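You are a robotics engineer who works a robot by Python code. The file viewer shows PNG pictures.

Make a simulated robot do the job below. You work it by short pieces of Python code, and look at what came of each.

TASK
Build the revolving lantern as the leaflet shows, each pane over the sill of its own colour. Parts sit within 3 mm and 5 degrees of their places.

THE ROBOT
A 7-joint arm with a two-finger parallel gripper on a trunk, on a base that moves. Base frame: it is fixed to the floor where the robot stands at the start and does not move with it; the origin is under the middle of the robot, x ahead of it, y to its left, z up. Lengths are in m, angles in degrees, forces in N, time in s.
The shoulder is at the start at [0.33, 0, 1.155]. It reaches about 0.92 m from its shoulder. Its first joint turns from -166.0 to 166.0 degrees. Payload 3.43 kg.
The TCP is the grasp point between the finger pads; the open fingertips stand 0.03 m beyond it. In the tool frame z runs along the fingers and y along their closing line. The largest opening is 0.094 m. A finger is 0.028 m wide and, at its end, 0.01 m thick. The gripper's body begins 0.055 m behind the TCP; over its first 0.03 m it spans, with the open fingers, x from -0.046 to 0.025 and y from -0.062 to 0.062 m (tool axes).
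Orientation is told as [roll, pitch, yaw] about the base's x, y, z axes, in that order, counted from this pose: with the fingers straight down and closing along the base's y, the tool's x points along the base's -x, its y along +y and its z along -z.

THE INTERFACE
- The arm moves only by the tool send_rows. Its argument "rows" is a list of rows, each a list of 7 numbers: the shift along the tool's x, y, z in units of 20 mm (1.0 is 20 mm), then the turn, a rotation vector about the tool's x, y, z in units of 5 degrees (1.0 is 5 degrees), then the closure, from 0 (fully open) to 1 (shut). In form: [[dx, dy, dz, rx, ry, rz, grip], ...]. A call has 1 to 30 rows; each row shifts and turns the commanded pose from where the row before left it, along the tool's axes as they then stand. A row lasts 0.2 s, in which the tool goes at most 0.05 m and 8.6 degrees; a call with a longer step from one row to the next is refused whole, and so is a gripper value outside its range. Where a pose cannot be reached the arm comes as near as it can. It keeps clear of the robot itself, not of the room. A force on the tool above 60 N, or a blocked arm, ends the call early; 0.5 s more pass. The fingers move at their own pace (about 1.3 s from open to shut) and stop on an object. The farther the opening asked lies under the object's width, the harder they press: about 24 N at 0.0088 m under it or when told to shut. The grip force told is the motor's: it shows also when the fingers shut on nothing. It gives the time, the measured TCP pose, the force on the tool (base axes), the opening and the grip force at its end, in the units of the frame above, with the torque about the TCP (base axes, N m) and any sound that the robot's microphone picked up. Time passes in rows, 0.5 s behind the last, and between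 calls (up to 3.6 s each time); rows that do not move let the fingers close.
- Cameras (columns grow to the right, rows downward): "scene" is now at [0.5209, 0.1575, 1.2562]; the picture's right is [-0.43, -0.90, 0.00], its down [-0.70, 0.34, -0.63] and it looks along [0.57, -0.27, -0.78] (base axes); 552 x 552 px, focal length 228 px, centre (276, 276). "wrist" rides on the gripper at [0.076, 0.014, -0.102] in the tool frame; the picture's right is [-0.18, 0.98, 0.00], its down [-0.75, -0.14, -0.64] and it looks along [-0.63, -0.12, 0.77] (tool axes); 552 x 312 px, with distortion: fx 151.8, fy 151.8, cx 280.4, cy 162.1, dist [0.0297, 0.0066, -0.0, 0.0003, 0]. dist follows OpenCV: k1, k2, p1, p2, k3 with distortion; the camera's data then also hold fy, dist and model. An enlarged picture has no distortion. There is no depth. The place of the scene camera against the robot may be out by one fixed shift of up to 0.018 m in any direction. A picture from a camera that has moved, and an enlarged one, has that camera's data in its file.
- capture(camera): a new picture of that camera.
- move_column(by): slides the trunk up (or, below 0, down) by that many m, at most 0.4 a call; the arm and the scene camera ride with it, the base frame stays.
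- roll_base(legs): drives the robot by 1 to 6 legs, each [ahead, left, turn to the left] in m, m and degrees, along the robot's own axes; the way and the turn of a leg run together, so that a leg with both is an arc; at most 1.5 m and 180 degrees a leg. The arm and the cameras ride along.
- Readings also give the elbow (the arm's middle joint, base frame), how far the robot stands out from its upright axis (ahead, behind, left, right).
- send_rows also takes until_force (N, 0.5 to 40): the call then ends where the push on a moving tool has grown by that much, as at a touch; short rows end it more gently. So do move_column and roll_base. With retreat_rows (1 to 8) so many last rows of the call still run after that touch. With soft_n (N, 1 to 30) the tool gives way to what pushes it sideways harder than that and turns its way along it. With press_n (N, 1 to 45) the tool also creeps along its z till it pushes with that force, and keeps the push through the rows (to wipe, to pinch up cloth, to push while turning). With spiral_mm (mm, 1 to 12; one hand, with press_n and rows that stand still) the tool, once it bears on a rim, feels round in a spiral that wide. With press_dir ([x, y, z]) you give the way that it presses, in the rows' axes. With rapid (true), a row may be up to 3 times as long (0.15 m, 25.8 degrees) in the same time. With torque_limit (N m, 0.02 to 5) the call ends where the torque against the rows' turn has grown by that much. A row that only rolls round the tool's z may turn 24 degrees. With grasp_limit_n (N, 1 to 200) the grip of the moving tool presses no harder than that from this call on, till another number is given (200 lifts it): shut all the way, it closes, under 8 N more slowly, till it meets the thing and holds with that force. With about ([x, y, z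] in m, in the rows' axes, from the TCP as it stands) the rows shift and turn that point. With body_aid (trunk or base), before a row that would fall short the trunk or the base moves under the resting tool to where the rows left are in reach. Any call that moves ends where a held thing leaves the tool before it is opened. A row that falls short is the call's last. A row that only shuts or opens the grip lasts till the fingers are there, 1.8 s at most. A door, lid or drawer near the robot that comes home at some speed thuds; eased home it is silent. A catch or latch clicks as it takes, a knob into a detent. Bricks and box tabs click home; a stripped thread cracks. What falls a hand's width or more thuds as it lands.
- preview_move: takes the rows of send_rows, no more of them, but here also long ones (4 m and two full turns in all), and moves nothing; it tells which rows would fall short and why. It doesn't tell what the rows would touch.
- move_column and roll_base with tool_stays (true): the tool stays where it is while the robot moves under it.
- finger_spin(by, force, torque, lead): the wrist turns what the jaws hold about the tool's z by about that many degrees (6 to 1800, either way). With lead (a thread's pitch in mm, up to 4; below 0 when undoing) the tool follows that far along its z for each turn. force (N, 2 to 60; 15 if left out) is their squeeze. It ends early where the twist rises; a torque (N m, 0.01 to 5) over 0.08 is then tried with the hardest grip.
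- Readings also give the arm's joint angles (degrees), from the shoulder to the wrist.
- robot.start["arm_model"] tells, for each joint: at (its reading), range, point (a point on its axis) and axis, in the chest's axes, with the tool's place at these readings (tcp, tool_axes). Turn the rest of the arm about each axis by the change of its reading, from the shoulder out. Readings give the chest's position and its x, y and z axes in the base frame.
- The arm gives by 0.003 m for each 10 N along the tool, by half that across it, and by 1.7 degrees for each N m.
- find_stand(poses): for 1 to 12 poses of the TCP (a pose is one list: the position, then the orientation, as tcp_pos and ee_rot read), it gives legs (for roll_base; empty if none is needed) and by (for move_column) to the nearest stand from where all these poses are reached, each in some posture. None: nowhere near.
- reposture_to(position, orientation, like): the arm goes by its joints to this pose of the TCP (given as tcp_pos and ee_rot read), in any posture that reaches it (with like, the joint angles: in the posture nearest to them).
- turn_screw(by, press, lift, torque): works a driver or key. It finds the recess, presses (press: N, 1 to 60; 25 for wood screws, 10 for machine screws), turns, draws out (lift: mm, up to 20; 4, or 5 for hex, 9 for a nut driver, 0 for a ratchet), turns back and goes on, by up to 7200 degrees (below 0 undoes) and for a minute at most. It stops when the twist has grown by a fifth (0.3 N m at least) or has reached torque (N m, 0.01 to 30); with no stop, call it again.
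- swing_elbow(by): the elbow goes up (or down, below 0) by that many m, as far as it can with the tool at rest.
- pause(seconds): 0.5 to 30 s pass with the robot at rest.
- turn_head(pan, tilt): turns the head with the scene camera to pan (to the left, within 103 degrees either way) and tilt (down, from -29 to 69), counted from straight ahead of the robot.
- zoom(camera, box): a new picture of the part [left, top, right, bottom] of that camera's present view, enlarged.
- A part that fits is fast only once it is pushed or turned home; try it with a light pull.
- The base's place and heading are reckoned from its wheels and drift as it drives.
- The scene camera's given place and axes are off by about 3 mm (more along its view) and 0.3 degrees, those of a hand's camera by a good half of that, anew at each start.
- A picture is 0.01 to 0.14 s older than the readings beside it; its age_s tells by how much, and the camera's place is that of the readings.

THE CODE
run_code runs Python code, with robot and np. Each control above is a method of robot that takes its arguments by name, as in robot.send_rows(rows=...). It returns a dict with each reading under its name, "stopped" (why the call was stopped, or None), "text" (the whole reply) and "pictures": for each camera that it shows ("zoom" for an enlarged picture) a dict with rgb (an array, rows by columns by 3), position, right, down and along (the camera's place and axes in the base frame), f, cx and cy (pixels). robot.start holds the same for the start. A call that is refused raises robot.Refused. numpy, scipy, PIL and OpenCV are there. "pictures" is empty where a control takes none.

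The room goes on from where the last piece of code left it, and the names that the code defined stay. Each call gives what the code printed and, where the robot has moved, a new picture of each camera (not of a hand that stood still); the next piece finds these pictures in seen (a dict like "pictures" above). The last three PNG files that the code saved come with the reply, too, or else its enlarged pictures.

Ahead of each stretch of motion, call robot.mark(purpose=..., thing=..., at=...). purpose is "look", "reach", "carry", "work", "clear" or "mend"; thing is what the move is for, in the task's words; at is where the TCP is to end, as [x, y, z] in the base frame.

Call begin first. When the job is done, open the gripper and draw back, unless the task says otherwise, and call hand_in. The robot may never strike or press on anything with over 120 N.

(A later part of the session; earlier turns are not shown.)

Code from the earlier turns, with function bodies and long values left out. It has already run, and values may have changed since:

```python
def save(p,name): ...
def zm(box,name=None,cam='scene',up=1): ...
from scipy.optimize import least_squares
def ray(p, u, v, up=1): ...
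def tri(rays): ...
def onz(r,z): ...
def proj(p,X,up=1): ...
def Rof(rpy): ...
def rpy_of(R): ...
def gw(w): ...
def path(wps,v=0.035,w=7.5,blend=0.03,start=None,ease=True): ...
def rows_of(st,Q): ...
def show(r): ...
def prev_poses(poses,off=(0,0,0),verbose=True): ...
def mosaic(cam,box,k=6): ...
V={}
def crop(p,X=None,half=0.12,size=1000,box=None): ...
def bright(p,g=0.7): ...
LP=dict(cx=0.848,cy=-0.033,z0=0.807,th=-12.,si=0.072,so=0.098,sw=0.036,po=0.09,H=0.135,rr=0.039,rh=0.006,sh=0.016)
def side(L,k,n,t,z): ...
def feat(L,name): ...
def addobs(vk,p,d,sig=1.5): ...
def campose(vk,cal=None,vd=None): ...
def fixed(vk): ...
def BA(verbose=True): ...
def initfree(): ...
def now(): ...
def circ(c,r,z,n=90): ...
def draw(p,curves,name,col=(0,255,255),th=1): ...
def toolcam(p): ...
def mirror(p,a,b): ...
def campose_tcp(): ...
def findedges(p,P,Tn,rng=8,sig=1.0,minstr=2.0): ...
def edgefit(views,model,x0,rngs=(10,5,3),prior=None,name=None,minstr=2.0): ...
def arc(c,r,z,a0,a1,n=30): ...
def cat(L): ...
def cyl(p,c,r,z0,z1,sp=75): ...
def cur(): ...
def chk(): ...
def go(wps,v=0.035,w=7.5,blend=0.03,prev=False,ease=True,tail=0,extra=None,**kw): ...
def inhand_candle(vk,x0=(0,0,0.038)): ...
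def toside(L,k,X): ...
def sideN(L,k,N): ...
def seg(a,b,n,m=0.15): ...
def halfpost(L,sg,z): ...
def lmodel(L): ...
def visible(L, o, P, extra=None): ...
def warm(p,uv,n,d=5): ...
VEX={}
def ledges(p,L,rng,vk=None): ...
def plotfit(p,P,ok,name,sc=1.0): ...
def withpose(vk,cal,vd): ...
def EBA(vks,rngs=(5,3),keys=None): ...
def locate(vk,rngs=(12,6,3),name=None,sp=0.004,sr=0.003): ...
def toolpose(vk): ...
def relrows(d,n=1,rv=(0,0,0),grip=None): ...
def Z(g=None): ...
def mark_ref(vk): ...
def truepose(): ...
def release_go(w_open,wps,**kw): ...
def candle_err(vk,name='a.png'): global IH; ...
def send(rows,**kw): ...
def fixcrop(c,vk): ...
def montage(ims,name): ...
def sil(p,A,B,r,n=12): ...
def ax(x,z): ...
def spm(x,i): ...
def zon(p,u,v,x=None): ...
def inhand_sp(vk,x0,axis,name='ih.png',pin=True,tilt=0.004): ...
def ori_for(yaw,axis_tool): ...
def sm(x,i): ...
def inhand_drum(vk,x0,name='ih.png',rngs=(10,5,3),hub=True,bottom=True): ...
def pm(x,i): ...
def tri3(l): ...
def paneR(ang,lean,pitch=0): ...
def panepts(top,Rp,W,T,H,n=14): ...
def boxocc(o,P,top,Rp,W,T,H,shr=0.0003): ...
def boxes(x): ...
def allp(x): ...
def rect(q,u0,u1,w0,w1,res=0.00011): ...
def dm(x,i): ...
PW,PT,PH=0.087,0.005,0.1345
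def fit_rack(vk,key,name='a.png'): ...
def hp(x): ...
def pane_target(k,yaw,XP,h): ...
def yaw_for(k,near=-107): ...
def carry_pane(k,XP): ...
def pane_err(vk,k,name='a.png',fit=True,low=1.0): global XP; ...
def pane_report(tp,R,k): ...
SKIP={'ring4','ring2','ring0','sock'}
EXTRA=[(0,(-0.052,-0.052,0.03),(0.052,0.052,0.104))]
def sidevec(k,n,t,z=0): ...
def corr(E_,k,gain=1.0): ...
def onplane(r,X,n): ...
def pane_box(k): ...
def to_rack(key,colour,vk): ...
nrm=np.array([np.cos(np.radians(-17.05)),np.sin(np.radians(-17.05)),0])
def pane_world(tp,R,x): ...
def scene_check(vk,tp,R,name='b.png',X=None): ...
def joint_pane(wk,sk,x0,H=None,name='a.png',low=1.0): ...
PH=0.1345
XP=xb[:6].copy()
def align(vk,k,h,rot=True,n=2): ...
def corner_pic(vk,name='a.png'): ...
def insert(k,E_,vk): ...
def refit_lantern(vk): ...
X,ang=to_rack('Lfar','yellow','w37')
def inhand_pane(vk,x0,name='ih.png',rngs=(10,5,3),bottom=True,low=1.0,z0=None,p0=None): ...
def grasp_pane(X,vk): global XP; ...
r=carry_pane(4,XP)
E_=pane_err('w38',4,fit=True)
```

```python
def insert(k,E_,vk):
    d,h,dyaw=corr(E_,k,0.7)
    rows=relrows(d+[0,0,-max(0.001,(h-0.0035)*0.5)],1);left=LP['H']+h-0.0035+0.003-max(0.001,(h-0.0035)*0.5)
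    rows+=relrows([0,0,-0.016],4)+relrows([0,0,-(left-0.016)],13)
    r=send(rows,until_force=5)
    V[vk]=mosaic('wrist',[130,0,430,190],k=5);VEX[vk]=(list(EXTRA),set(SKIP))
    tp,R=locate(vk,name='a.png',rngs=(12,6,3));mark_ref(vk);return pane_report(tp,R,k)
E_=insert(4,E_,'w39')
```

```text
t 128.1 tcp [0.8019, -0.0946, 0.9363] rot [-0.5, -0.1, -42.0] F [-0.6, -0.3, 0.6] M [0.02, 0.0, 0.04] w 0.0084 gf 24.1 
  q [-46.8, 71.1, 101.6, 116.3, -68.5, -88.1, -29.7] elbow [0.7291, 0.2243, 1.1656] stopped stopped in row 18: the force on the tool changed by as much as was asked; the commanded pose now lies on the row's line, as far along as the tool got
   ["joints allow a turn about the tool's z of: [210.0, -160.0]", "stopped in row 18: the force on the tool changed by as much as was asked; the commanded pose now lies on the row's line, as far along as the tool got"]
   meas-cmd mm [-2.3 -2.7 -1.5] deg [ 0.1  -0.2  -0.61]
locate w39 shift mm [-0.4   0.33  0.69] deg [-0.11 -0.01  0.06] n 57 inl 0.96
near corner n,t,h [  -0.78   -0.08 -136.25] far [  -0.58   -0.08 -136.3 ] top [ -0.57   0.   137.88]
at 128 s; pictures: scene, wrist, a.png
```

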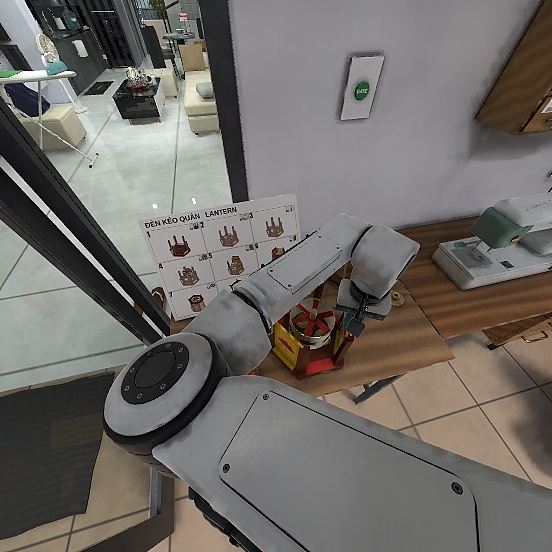

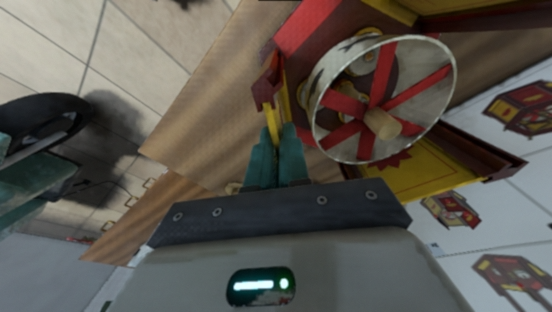

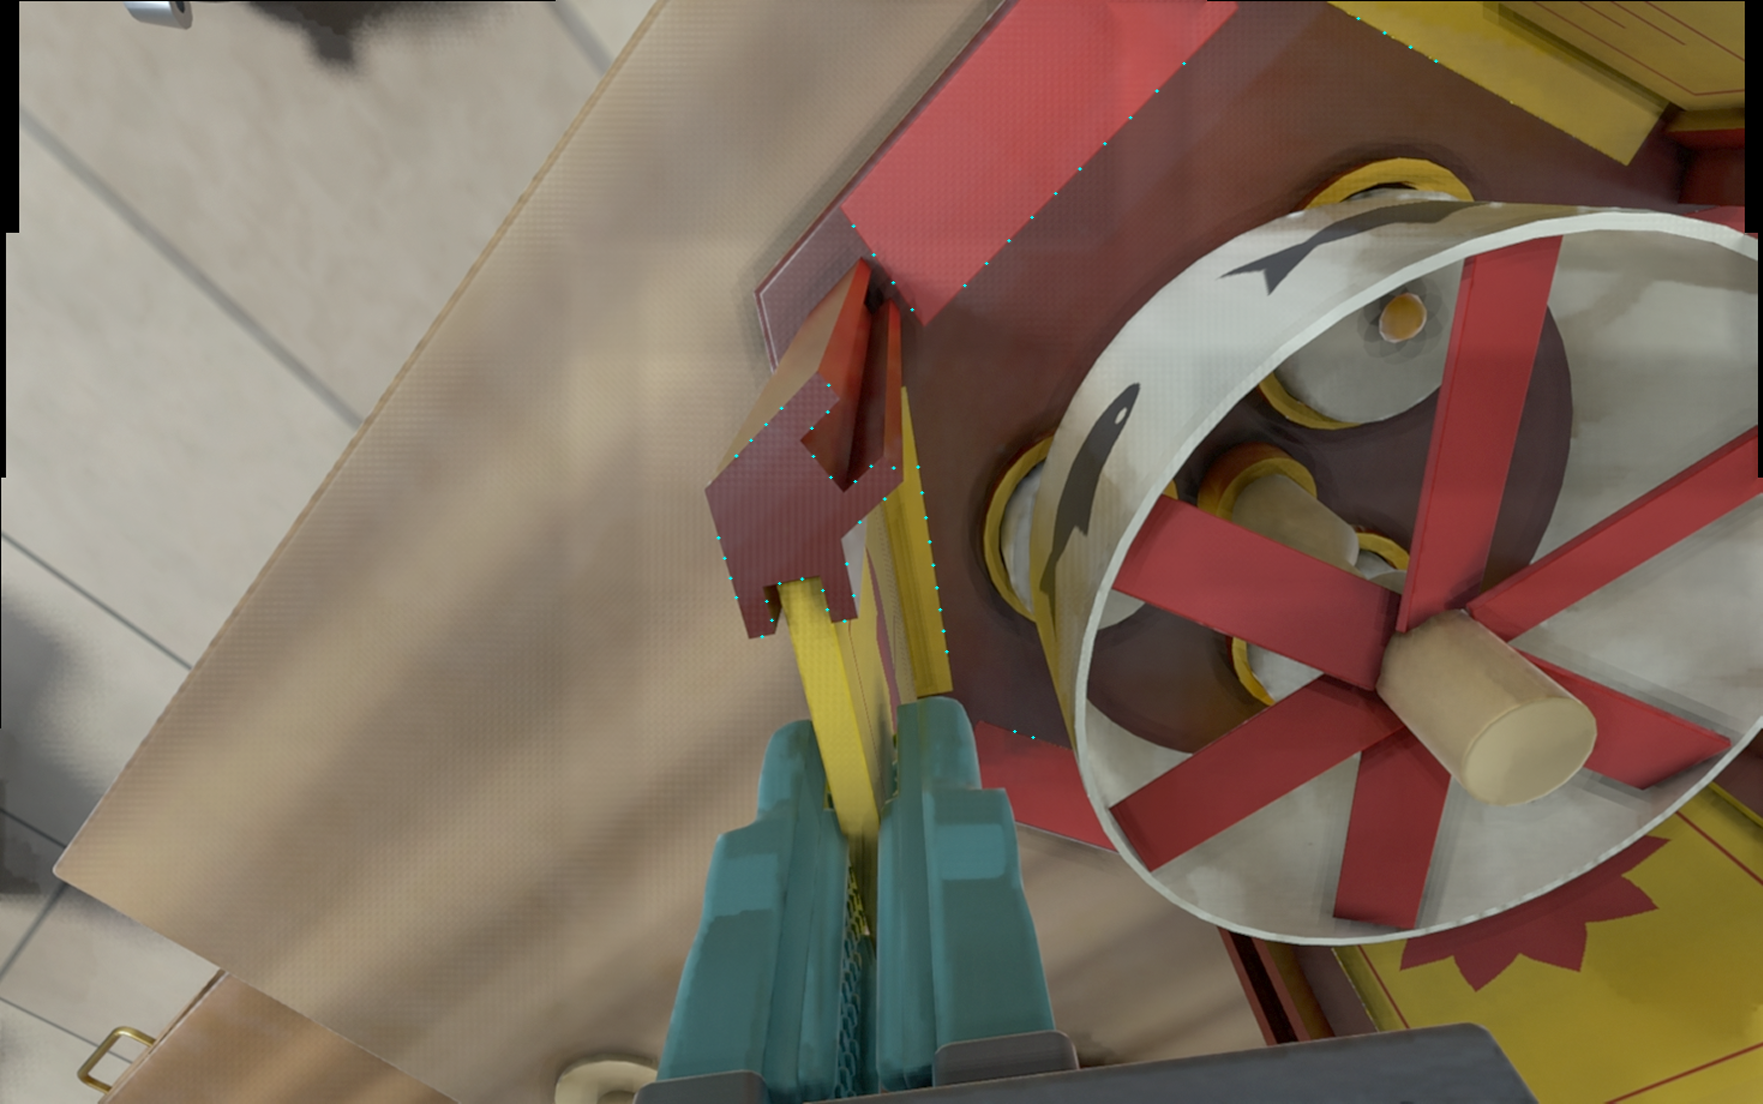

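```python
EXTRA.append(pane_box(4))
X,ang=to_rack('Rfar','red','w40')
refit_lantern('s18')
```

```text
t 131.6 tcp [0.8837, 0.1705, 0.9675] rot [0.2, -0.2, -106.8] F [0.5, -0.3, -0.7] M [-0.01, -0.02, 0.0] w 0.0229 gf 0.1 
  q [-73.2, 79.8, 98.7, 97.3, -78.8, -82.6, 81.2] elbow [0.6032, 0.3367, 1.2211] stopped None
   ["joints allow a turn about the tool's z of: [60.0, -270.0]"]
   meas-cmd mm [-1.6 -0.8 -2.5] deg [-0.04 -0.32 -0.44]
pose [0.8849 0.1716 0.9662] [   0.15   -0.11 -106.88]
   err mm [-2.   2.8 -1.8]
fit [  0.8819   0.1709   0.9263 -17.0559  -1.7714] n 60 med 0.25 inl 0.97
slot seen - stored mm [-1.3  1.1 -0.7]
lantern [  0.8596  -0.0286 -11.9202] moved [ 0.08 -0.   -0.01] n 190 inl 0.88
at 132 s; pictures: scene, wrist, a.png, b.png
```

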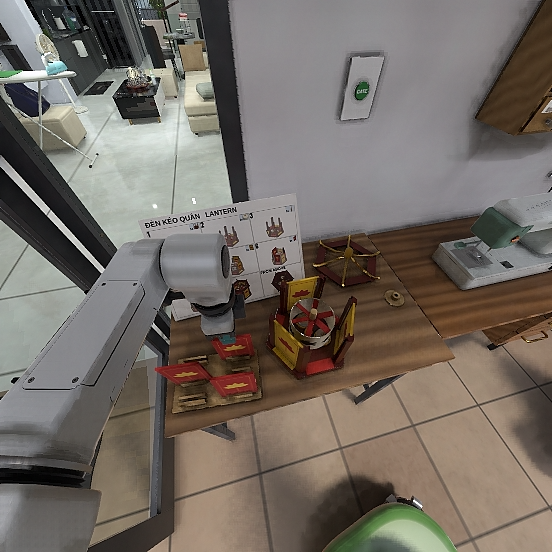

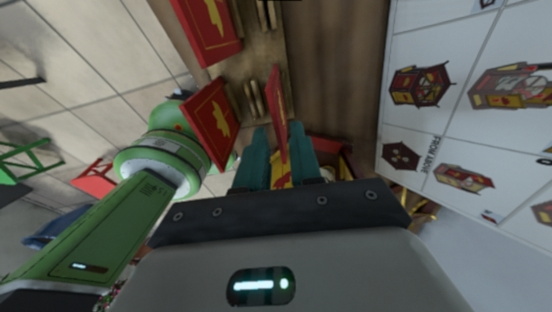

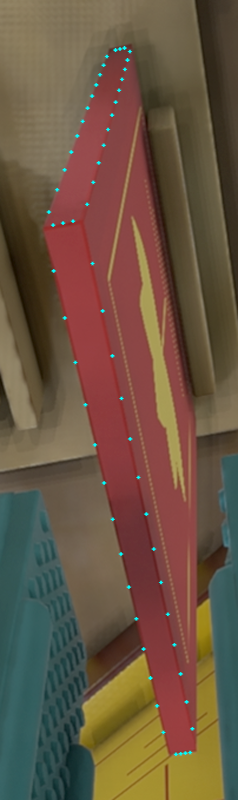

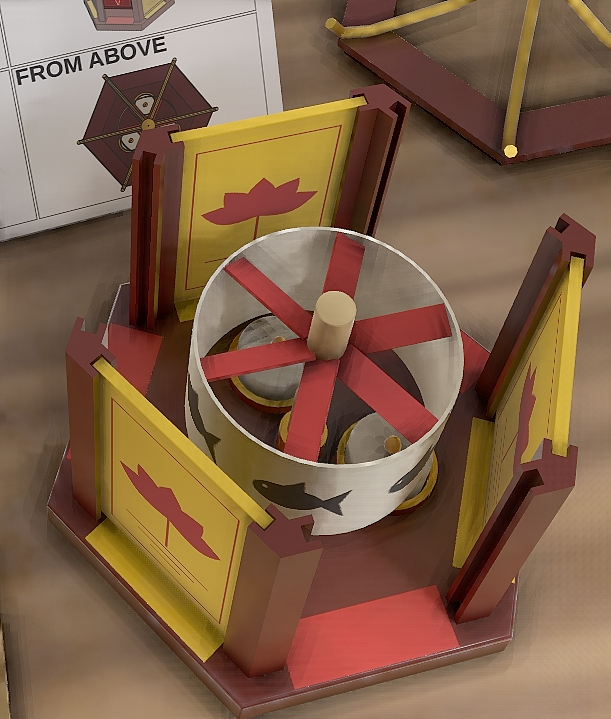

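```python
r=grasp_pane(X-0.0004*nrm,'h9')
assert 0.006<r['grip_width']<0.011
r=carry_pane(1,XP)
E_=pane_err('w41',1,fit=True)
scene_check('s19',*toolpose('w41'))
```

```text
t 133.7 tcp [0.8845, 0.1689, 0.9259] rot [-0.3, 0.1, -106.8] F [-0.5, 0.7, -0.2] M [0.02, 0.0, 0.02] w 0.0085 gf 23.8 
  q [-72.5, 76.4, 101.4, 95.0, -75.2, -80.5, 81.7] elbow [0.6075, 0.3277, 1.1984] stopped None
   ['mean force: [0.07, 0.23, -0.18]', "joints allow a turn about the tool's z of: [90.0, -270.0]"]
   meas-cmd mm [-1.3 -0.7 -2.4] deg [ 0.2  -0.07 -0.24]
pose [0.8854 0.17   0.9266] [  -0.31    0.16 -106.82]
   err mm [0.1 0.1 0.1]
[-0.0001 -0.     -0.0007] [-0.0029  0.0053  1.    ] [-0.0005  0.0006  0.1266]
fit [ 0.0003  0.     -0.0015 -0.0273 -0.0029  0.0018] n 62 med 0.23 inl 0.98
  top mm [ 0.31  0.   -1.5 ] deg [-1.56 -0.16  0.1 ] bottom mm [ -0.07   3.67 132.95]
[0.9186 0.0365 1.0862] [ -1.5634   0.1644 -41.8195]
t 137.5 tcp [0.9187, 0.0352, 1.0872] rot [-1.5, -0.1, -42.1] F [0.0, 0.2, -0.1] M [-0.04, -0.03, 0.01] w 0.0085 gf 23.9 
  q [-55.2, 83.1, 82.0, 99.3, -86.0, -98.8, -1.3] elbow [0.7036, 0.2824, 1.2421] stopped None
   ["joints allow a turn about the tool's z of: [20.0, -170.0]"]
   meas-cmd mm [-1.5 -3.4 -2. ] deg [ 0.   -0.27 -0.52]
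pose [0.9192 0.0346 1.087 ] [ -1.58  -0.12 -42.1 ]
   err mm [ 0.6 -2.   0.8]
locate w41 shift mm [ 0.15 -0.27  0.12] deg [-0.01 -0.01 -0.  ] n 155 inl 0.97
fit [ 0.0005  0.     -0.002  -0.0247 -0.0033  0.0032] n 76 med 0.29 inl 0.99
  top mm [ 0.47  0.01 -1.99] deg [-1.41 -0.19  0.18] bottom mm [  0.01   3.33 132.47]
near corner n,t,h [-1.27 -2.73 13.2 ] far [-1.83 -2.73 13.7 ] top [ -1.15  -1.96 287.61]
locate s19 shift mm [ 0.13  0.05 -0.16] deg [-0.01 -0.   -0.01] n 106 inl 0.92
at 138 s; pictures: scene, wrist, a.png, ih.png, b.png
```

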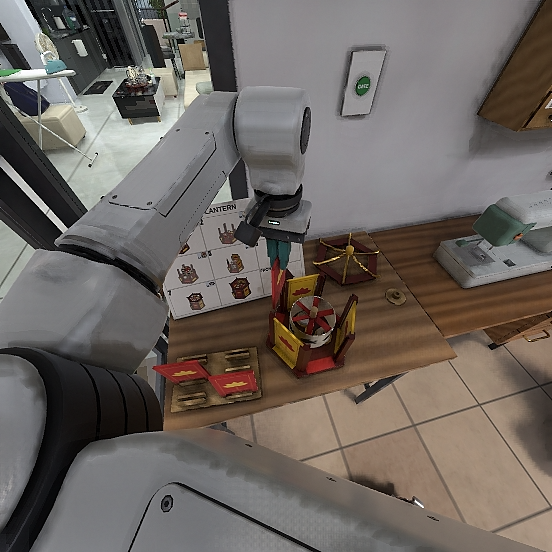

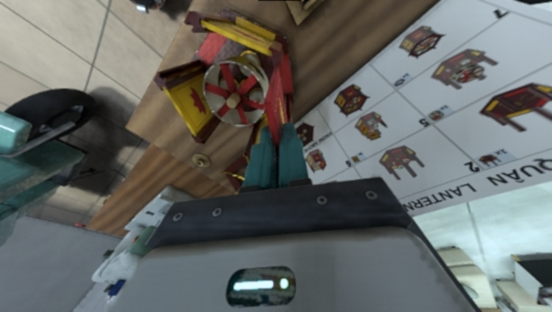

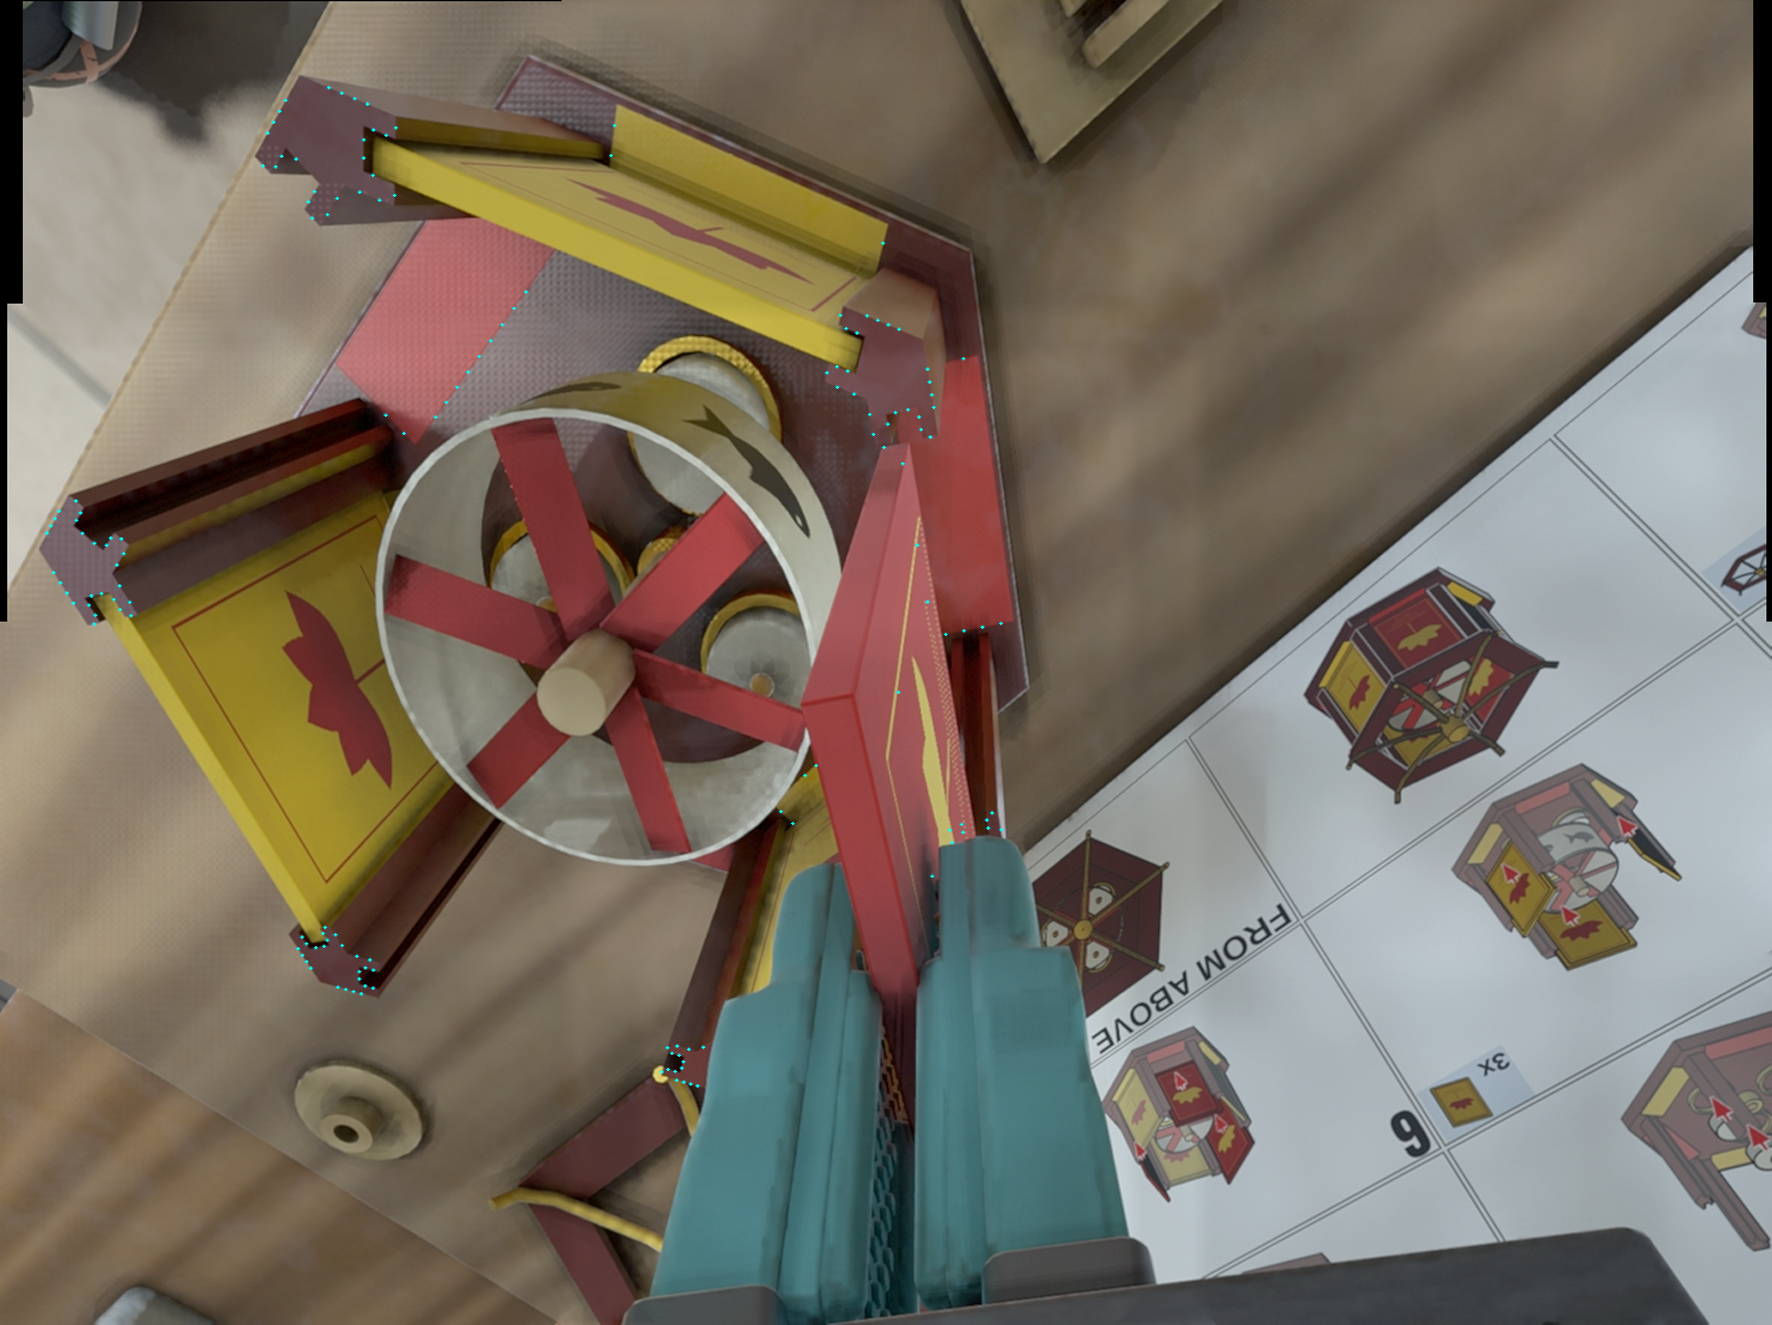

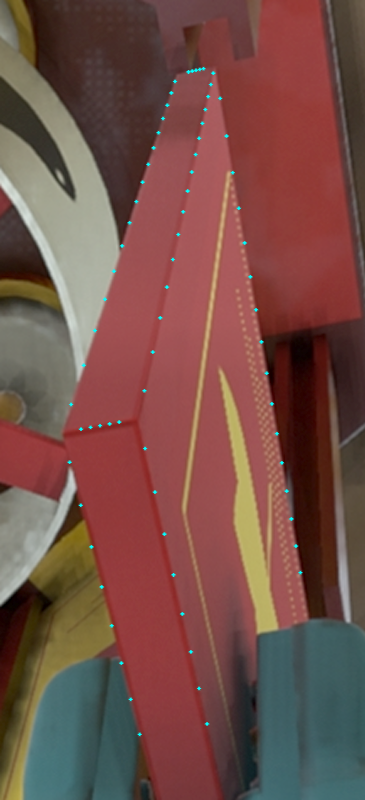

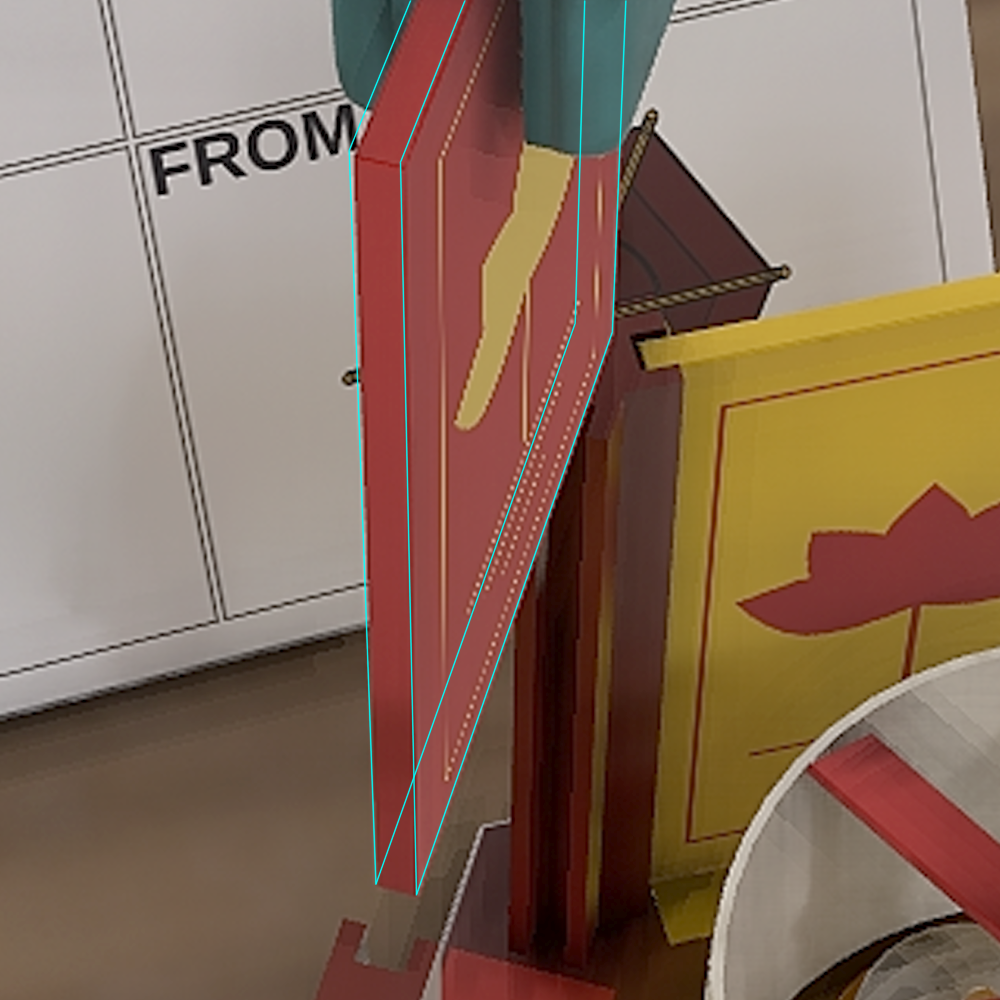

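```python
r=align('w41',1,0.0075)
E_=pane_err('w42',1,name=None,fit=False);corner_pic('w42','c.png')
def good(E_,tol=0.0011): return max(abs(E_[0][0][:2]).max(),abs(E_[0][1][:2]).max())<tol
if good(E_): E_=insert(1,E_,'w43')
```

```text
shift [-0.69  2.18 -5.95] turn [0.34 0.13 0.37]
t 138.2 tcp [0.9175, 0.0375, 1.0813] rot [-1.3, 0.5, -41.7] F [0.3, 0.1, -0.2] M [0.01, -0.02, -0.03] w 0.0085 gf 23.6 
  q [-55.3, 82.9, 82.5, 99.4, -85.4, -98.9, -1.7] elbow [0.7035, 0.2811, 1.2403] stopped None
   ["joints allow a turn about the tool's z of: [30.0, -170.0]"]
   meas-cmd mm [-2.2 -3.1 -1.9] deg [ 0.33 -0.22 -0.37]
locate w42 shift mm [0.72 0.04 1.13] deg [-0.02  0.06 -0.05] n 140 inl 0.93
near corner n,t,h [0.43 1.31 8.87] far [0.59 1.31 8.41] top [  0.12   0.59 282.8 ]
at 138 s; pictures: scene, wrist, c.png
```

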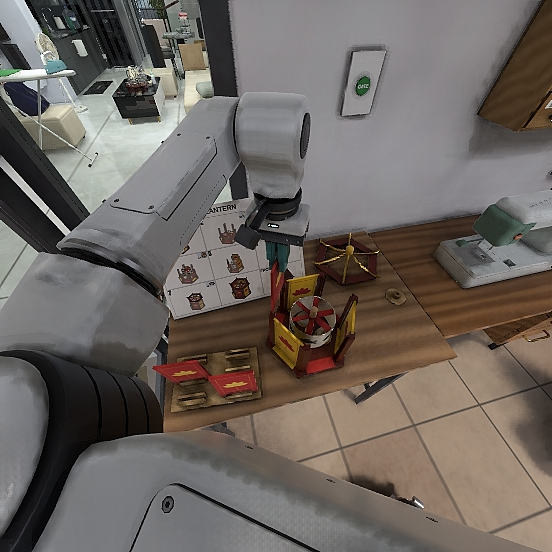

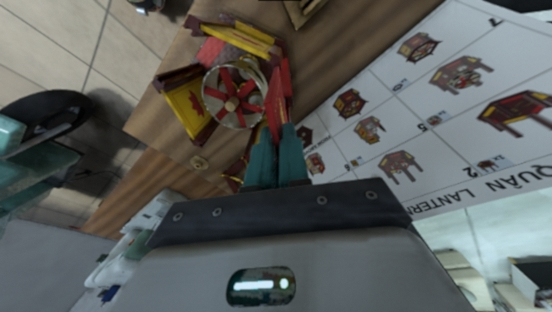

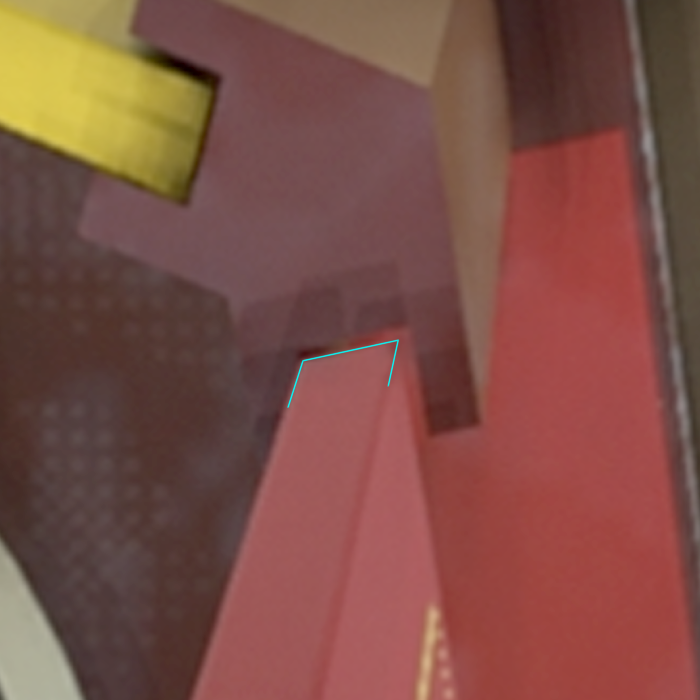

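```python
E_=insert(1,E_,'w43')
```

```text
t 142.2 tcp [0.9179, 0.0352, 1.0124] rot [-1.1, 0.6, -41.7] F [1.2, 1.8, 1.7] M [0.09, 0.04, -0.06] w 0.0085 gf 24.6 
  q [-55.8, 76.8, 88.1, 98.5, -78.3, -94.4, -0.5] elbow [0.697, 0.2771, 1.1993] stopped stopped in row 12: the force on the tool changed by as much as was asked; the commanded pose now lies on the row's line, as far along as the tool got
   ["joints allow a turn about the tool's z of: [170.0, -180.0]", "stopped in row 12: the force on the tool changed by as much as was asked; the commanded pose now lies on the row's line, as far along as the tool got"]
   meas-cmd mm [-2.  -3.6 -1.9] deg [ 0.44 -0.18 -0.43]
locate w43 shift mm [ 0.33 -0.6   0.12] deg [-0.06  0.03 -0.04] n 109 inl 0.97
near corner n,t,h [ -1.27  -0.23 -61.08] far [ -1.18  -0.23 -61.63] top [ -1.7   -1.08 212.8 ]
at 142 s; pictures: scene, wrist, a.png
```

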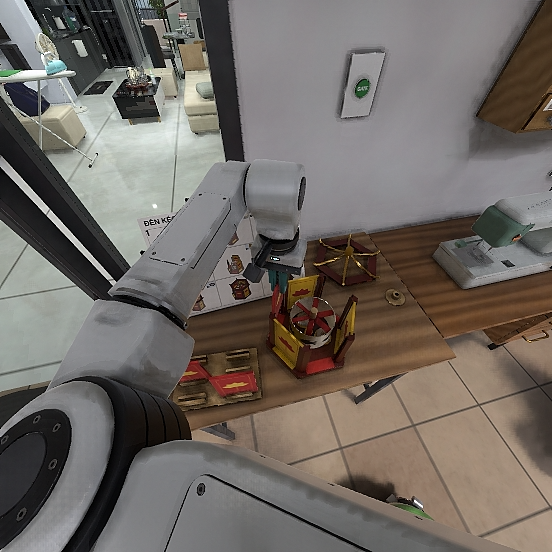

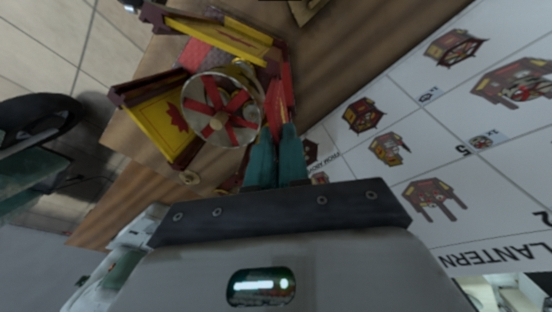

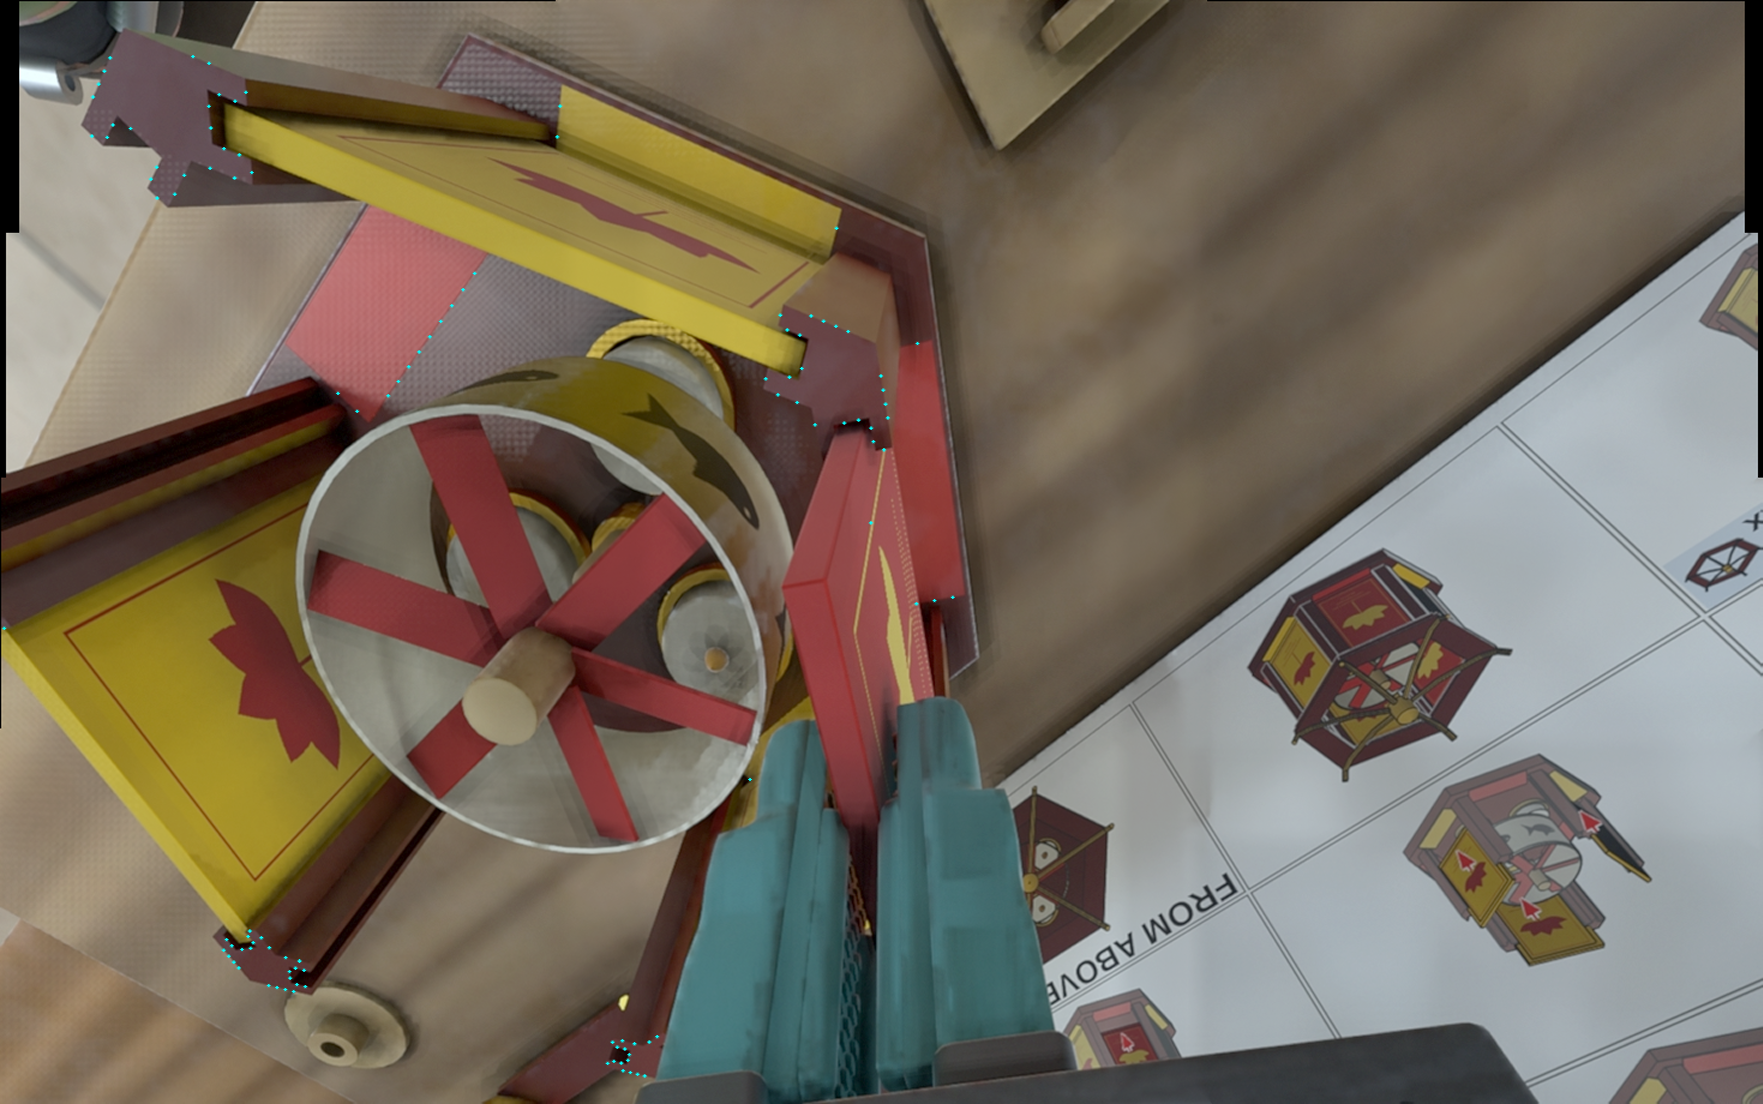

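```python
def resume(k,E_,vk,extra=(0,0)):
    (a,b),top,tp,R=E_;left=top[2]-0.138+0.003
    rows=relrows(sidevec(k,-top[0]*0.85,-top[1]*0.85,-0.001),1)+relrows(sidevec(k,extra[0],extra[1],-(left-0.001)),max(2,int(left/0.009)))
    r=send(rows,until_force=6)
    V[vk]=mosaic('wrist',[130,0,430,190],k=5);VEX[vk]=(list(EXTRA),set(SKIP))
    tp,R=locate(vk,name='a.png',rngs=(12,6,3));mark_ref(vk);return pane_report(tp,R,k)
E_=resume(1,E_,'w44',extra=(0.0006,0.0003))
```

```text
t 146.1 tcp [0.917, 0.038, 0.9377] rot [-1.2, 0.4, -41.9] F [-0.2, 0.3, 0.4] M [-0.04, -0.07, -0.06] w 0.0085 gf 23.9 
  q [-56.6, 71.0, 93.5, 95.1, -72.0, -88.7, 2.3] elbow [0.685, 0.2732, 1.1632] stopped stopped in row 9: the force on the tool changed by as much as was asked; the commanded pose now lies on the row's line, as far along as the tool got
   ["joints allow a turn about the tool's z of: [170.0, -190.0]", "stopped in row 9: the force on the tool changed by as much as was asked; the commanded pose now lies on the row's line, as far along as the tool got"]
   meas-cmd mm [-1.  -2.2 -1.9] deg [ 0.26 -0.36 -0.49]
locate w44 shift mm [-0.83 -0.84  0.81] deg [0.08 0.03 0.3 ] n 38 inl 0.92
near corner n,t,h [   1.56    1.31 -134.72] far [   2.08    1.31 -135.01] top [  1.14   0.85 139.29]
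at 146 s; pictures: scene, wrist, a.png
```

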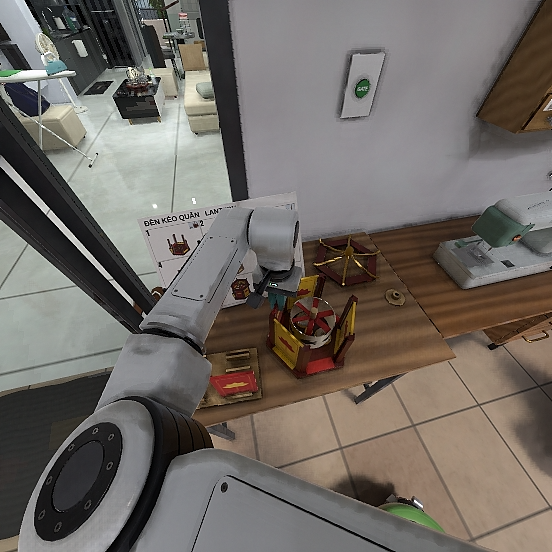

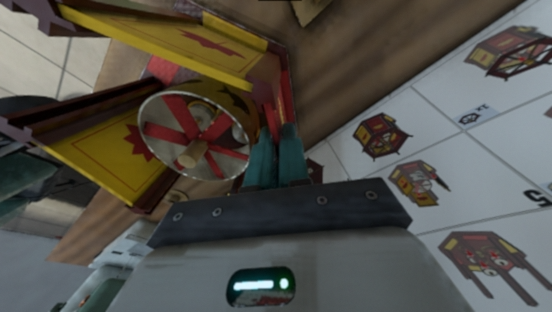

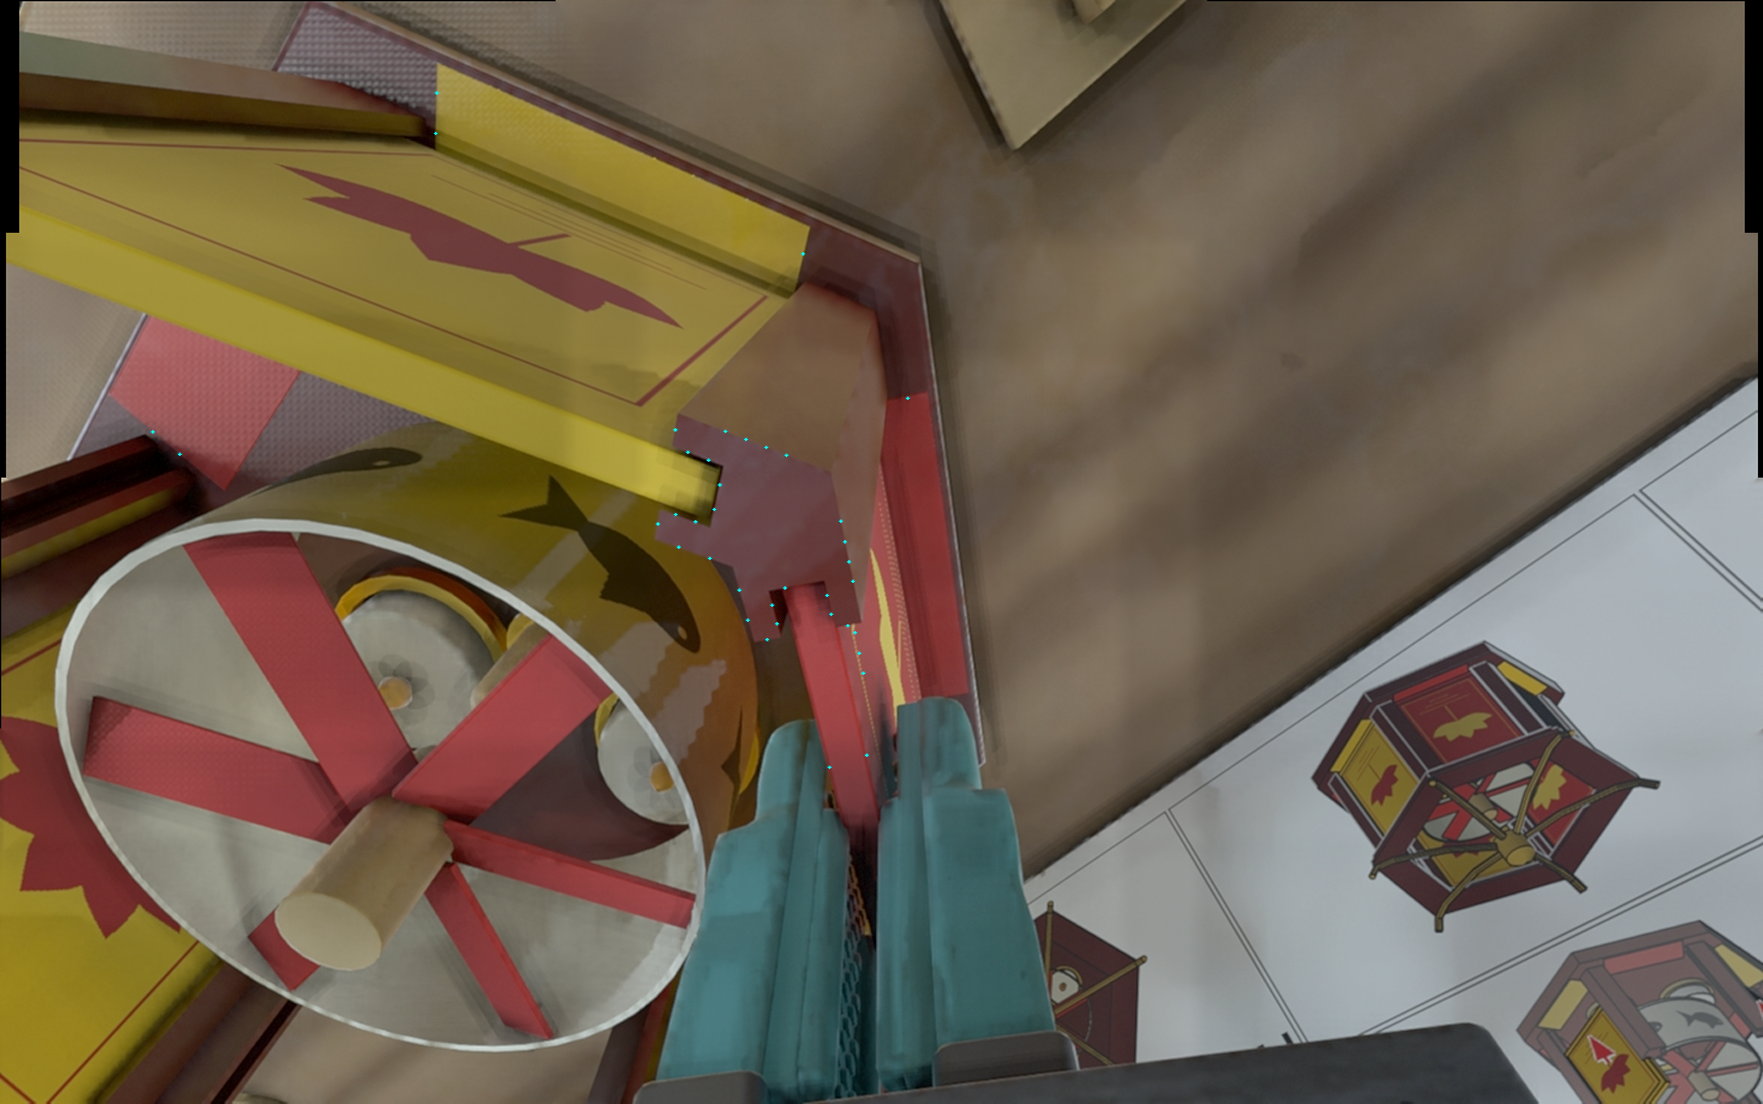

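```python
EXTRA.append(pane_box(1))
X,ang=to_rack('Rnear','red','w45')
refit_lantern('s20')
```

```text
t 149.6 tcp [0.7987, 0.1937, 0.9693] rot [-0.1, -0.1, -106.8] F [-0.8, 0.3, 0.0] M [-0.01, -0.02, 0.02] w 0.0225 gf 0.0 
  q [-87.2, 79.5, 99.5, 111.5, -76.8, -85.2, 81.0] elbow [0.5171, 0.3591, 1.2071] stopped None
   ["joints allow a turn about the tool's z of: [50.0, -260.0]"]
   meas-cmd mm [-1.9 -3.7 -0.4] deg [ 0.12 -0.23 -0.21]
pose [0.7997 0.1925 0.9695] [  -0.09   -0.17 -106.77]
   err mm [-2.1 -2.4  1.5]
fit [  0.8051   0.193    0.9264 -16.9993   1.8423] n 58 med 0.19 inl 0.97
slot seen - stored mm [-0.6 -0.7 -0.6]
lantern [  0.8595  -0.0287 -11.9095] moved [-0.15 -0.03  0.01] n 178 inl 0.9
at 150 s; pictures: scene, wrist, a.png, b.png
```

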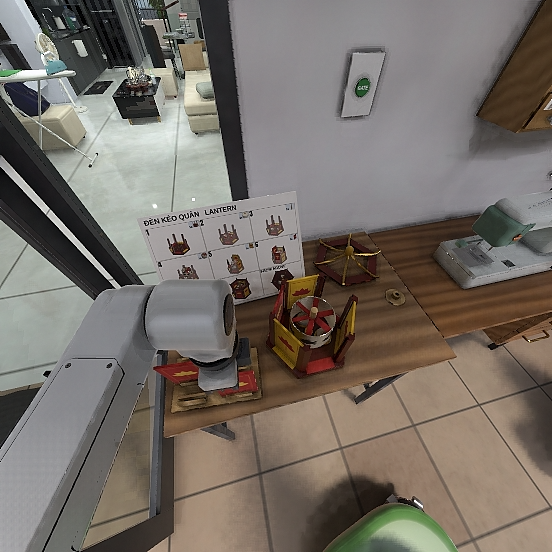

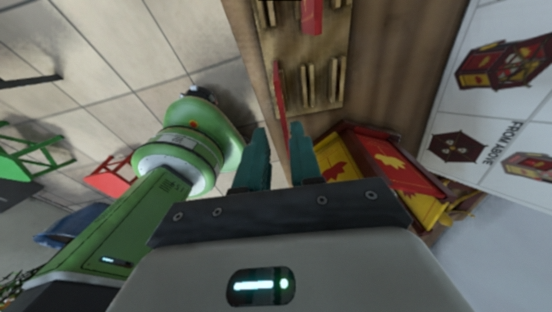

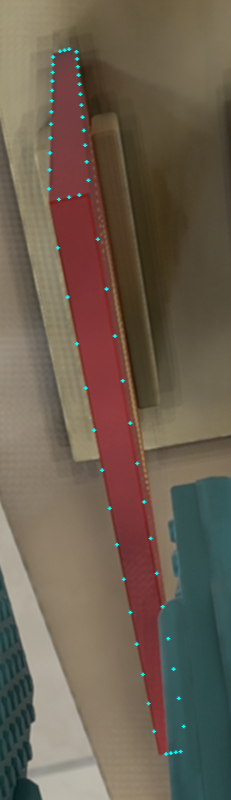

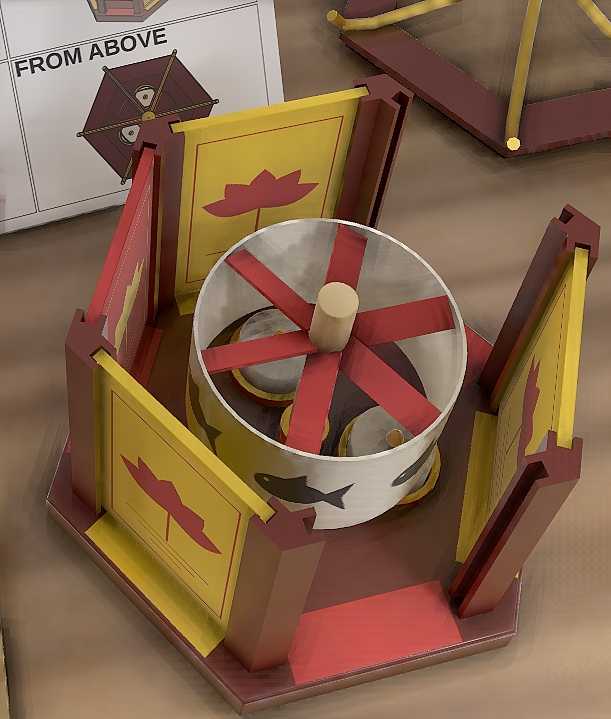

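```python
def grasp_pane(X,vk):
    global XP
    r=go([([X[0],X[1],0.955],[0,0,-107.03]),([X[0],X[1],0.9265],[0,0,-107.03])],v=0.02,blend=0.005,extra=Z()+Z(1.0))
    V[vk]=mosaic('wrist',[234,30,326,190],k=6);p,e=cur();R=Rof(e);t0=R.T@(np.r_[X[:2],0.9273]-p);a=R.T@np.array([0,0,-1.]);b=R.T@(np.r_[X[:2],0.8]-p);print(t0,a,b)
    XP=inhand_pane(vk,[t0[0],0,t0[2],-b[1]/0.128*0.7,a[0],0.001],bottom=False,rngs=(12,8,5,3),name='g.png');return r
r=grasp_pane(X+0.0005*nrm,'h10')
assert 0.006<r['grip_width']<0.011
r=carry_pane(3,XP)
E_=pane_err('w46',3,fit=True)
scene_check('s21',*toolpose('w46'))
```

```text
t 151.7 tcp [0.803, 0.1955, 0.9287] rot [-0.3, -0.1, -107.3] F [-0.2, -0.4, 0.8] M [0.0, 0.02, -0.01] w 0.0084 gf 24.3 
  q [-86.5, 76.1, 103.6, 107.9, -72.5, -81.9, 83.0] elbow [0.5205, 0.3558, 1.1902] stopped None
   ['mean force: [-0.03, 0.19, -0.16]', "joints allow a turn about the tool's z of: [70.0, -270.0]"]
   meas-cmd mm [-0.  -2.6  0.3] deg [ 0.09  0.02 -0.46]
pose [0.8034 0.195  0.9271] [  -0.23   -0.11 -107.28]
   err mm [1.7 1.  0.6]
[-0.0014 -0.0013 -0.0002] [0.0018 0.0041 1.    ] [-0.0012 -0.0008  0.1271]
fit [-0.0007 -0.     -0.0005  0.023   0.0028  0.0003] n 61 med 0.22 inl 0.92
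  top mm [-0.7  -0.   -0.51] deg [1.32 0.16 0.02] bottom mm [ -0.33  -3.09 133.95]
[ 0.7736 -0.0098  1.0871] [   1.3152   -0.1593 -101.8948]
t 154.9 tcp [0.7744, -0.011, 1.0861] rot [1.5, -0.1, -102.0] F [0.0, -0.6, 0.1] M [0.0, -0.02, 0.0] w 0.0084 gf 24.4 
  q [-60.9, 81.2, 84.1, 129.8, -85.7, -99.3, 33.9] elbow [0.6764, 0.3016, 1.2367] stopped None
   ["joints allow a turn about the tool's z of: [30.0, -200.0]"]
   meas-cmd mm [ 0.7 -3.  -1. ] deg [ 0.17 -0.22 -0.48]
pose [ 0.7759 -0.0102  1.0862] [   1.54   -0.03 -101.91]
   err mm [ 2.3 -0.3 -0.9]
locate w46 shift mm [-1.11  0.38 -0.07] deg [-0.16  0.07 -0.03] n 120 inl 0.95
fit [-0.0006  0.0001 -0.0007  0.0204  0.0022  0.0014] n 73 med 0.21 inl 0.97
  top mm [-0.63  0.05 -0.67] deg [1.17 0.13 0.08] bottom mm [ -0.34  -2.7  133.8 ]
near corner n,t,h [-1.93  0.12 11.32] far [-1.75  0.12 11.43] top [ -1.07  -0.06 285.54]
locate s21 shift mm [-0.01 -0.03 -0.24] deg [-0.02 -0.   -0.  ] n 96 inl 0.9
at 155 s; pictures: scene, wrist, a.png, ih.png, b.png
```

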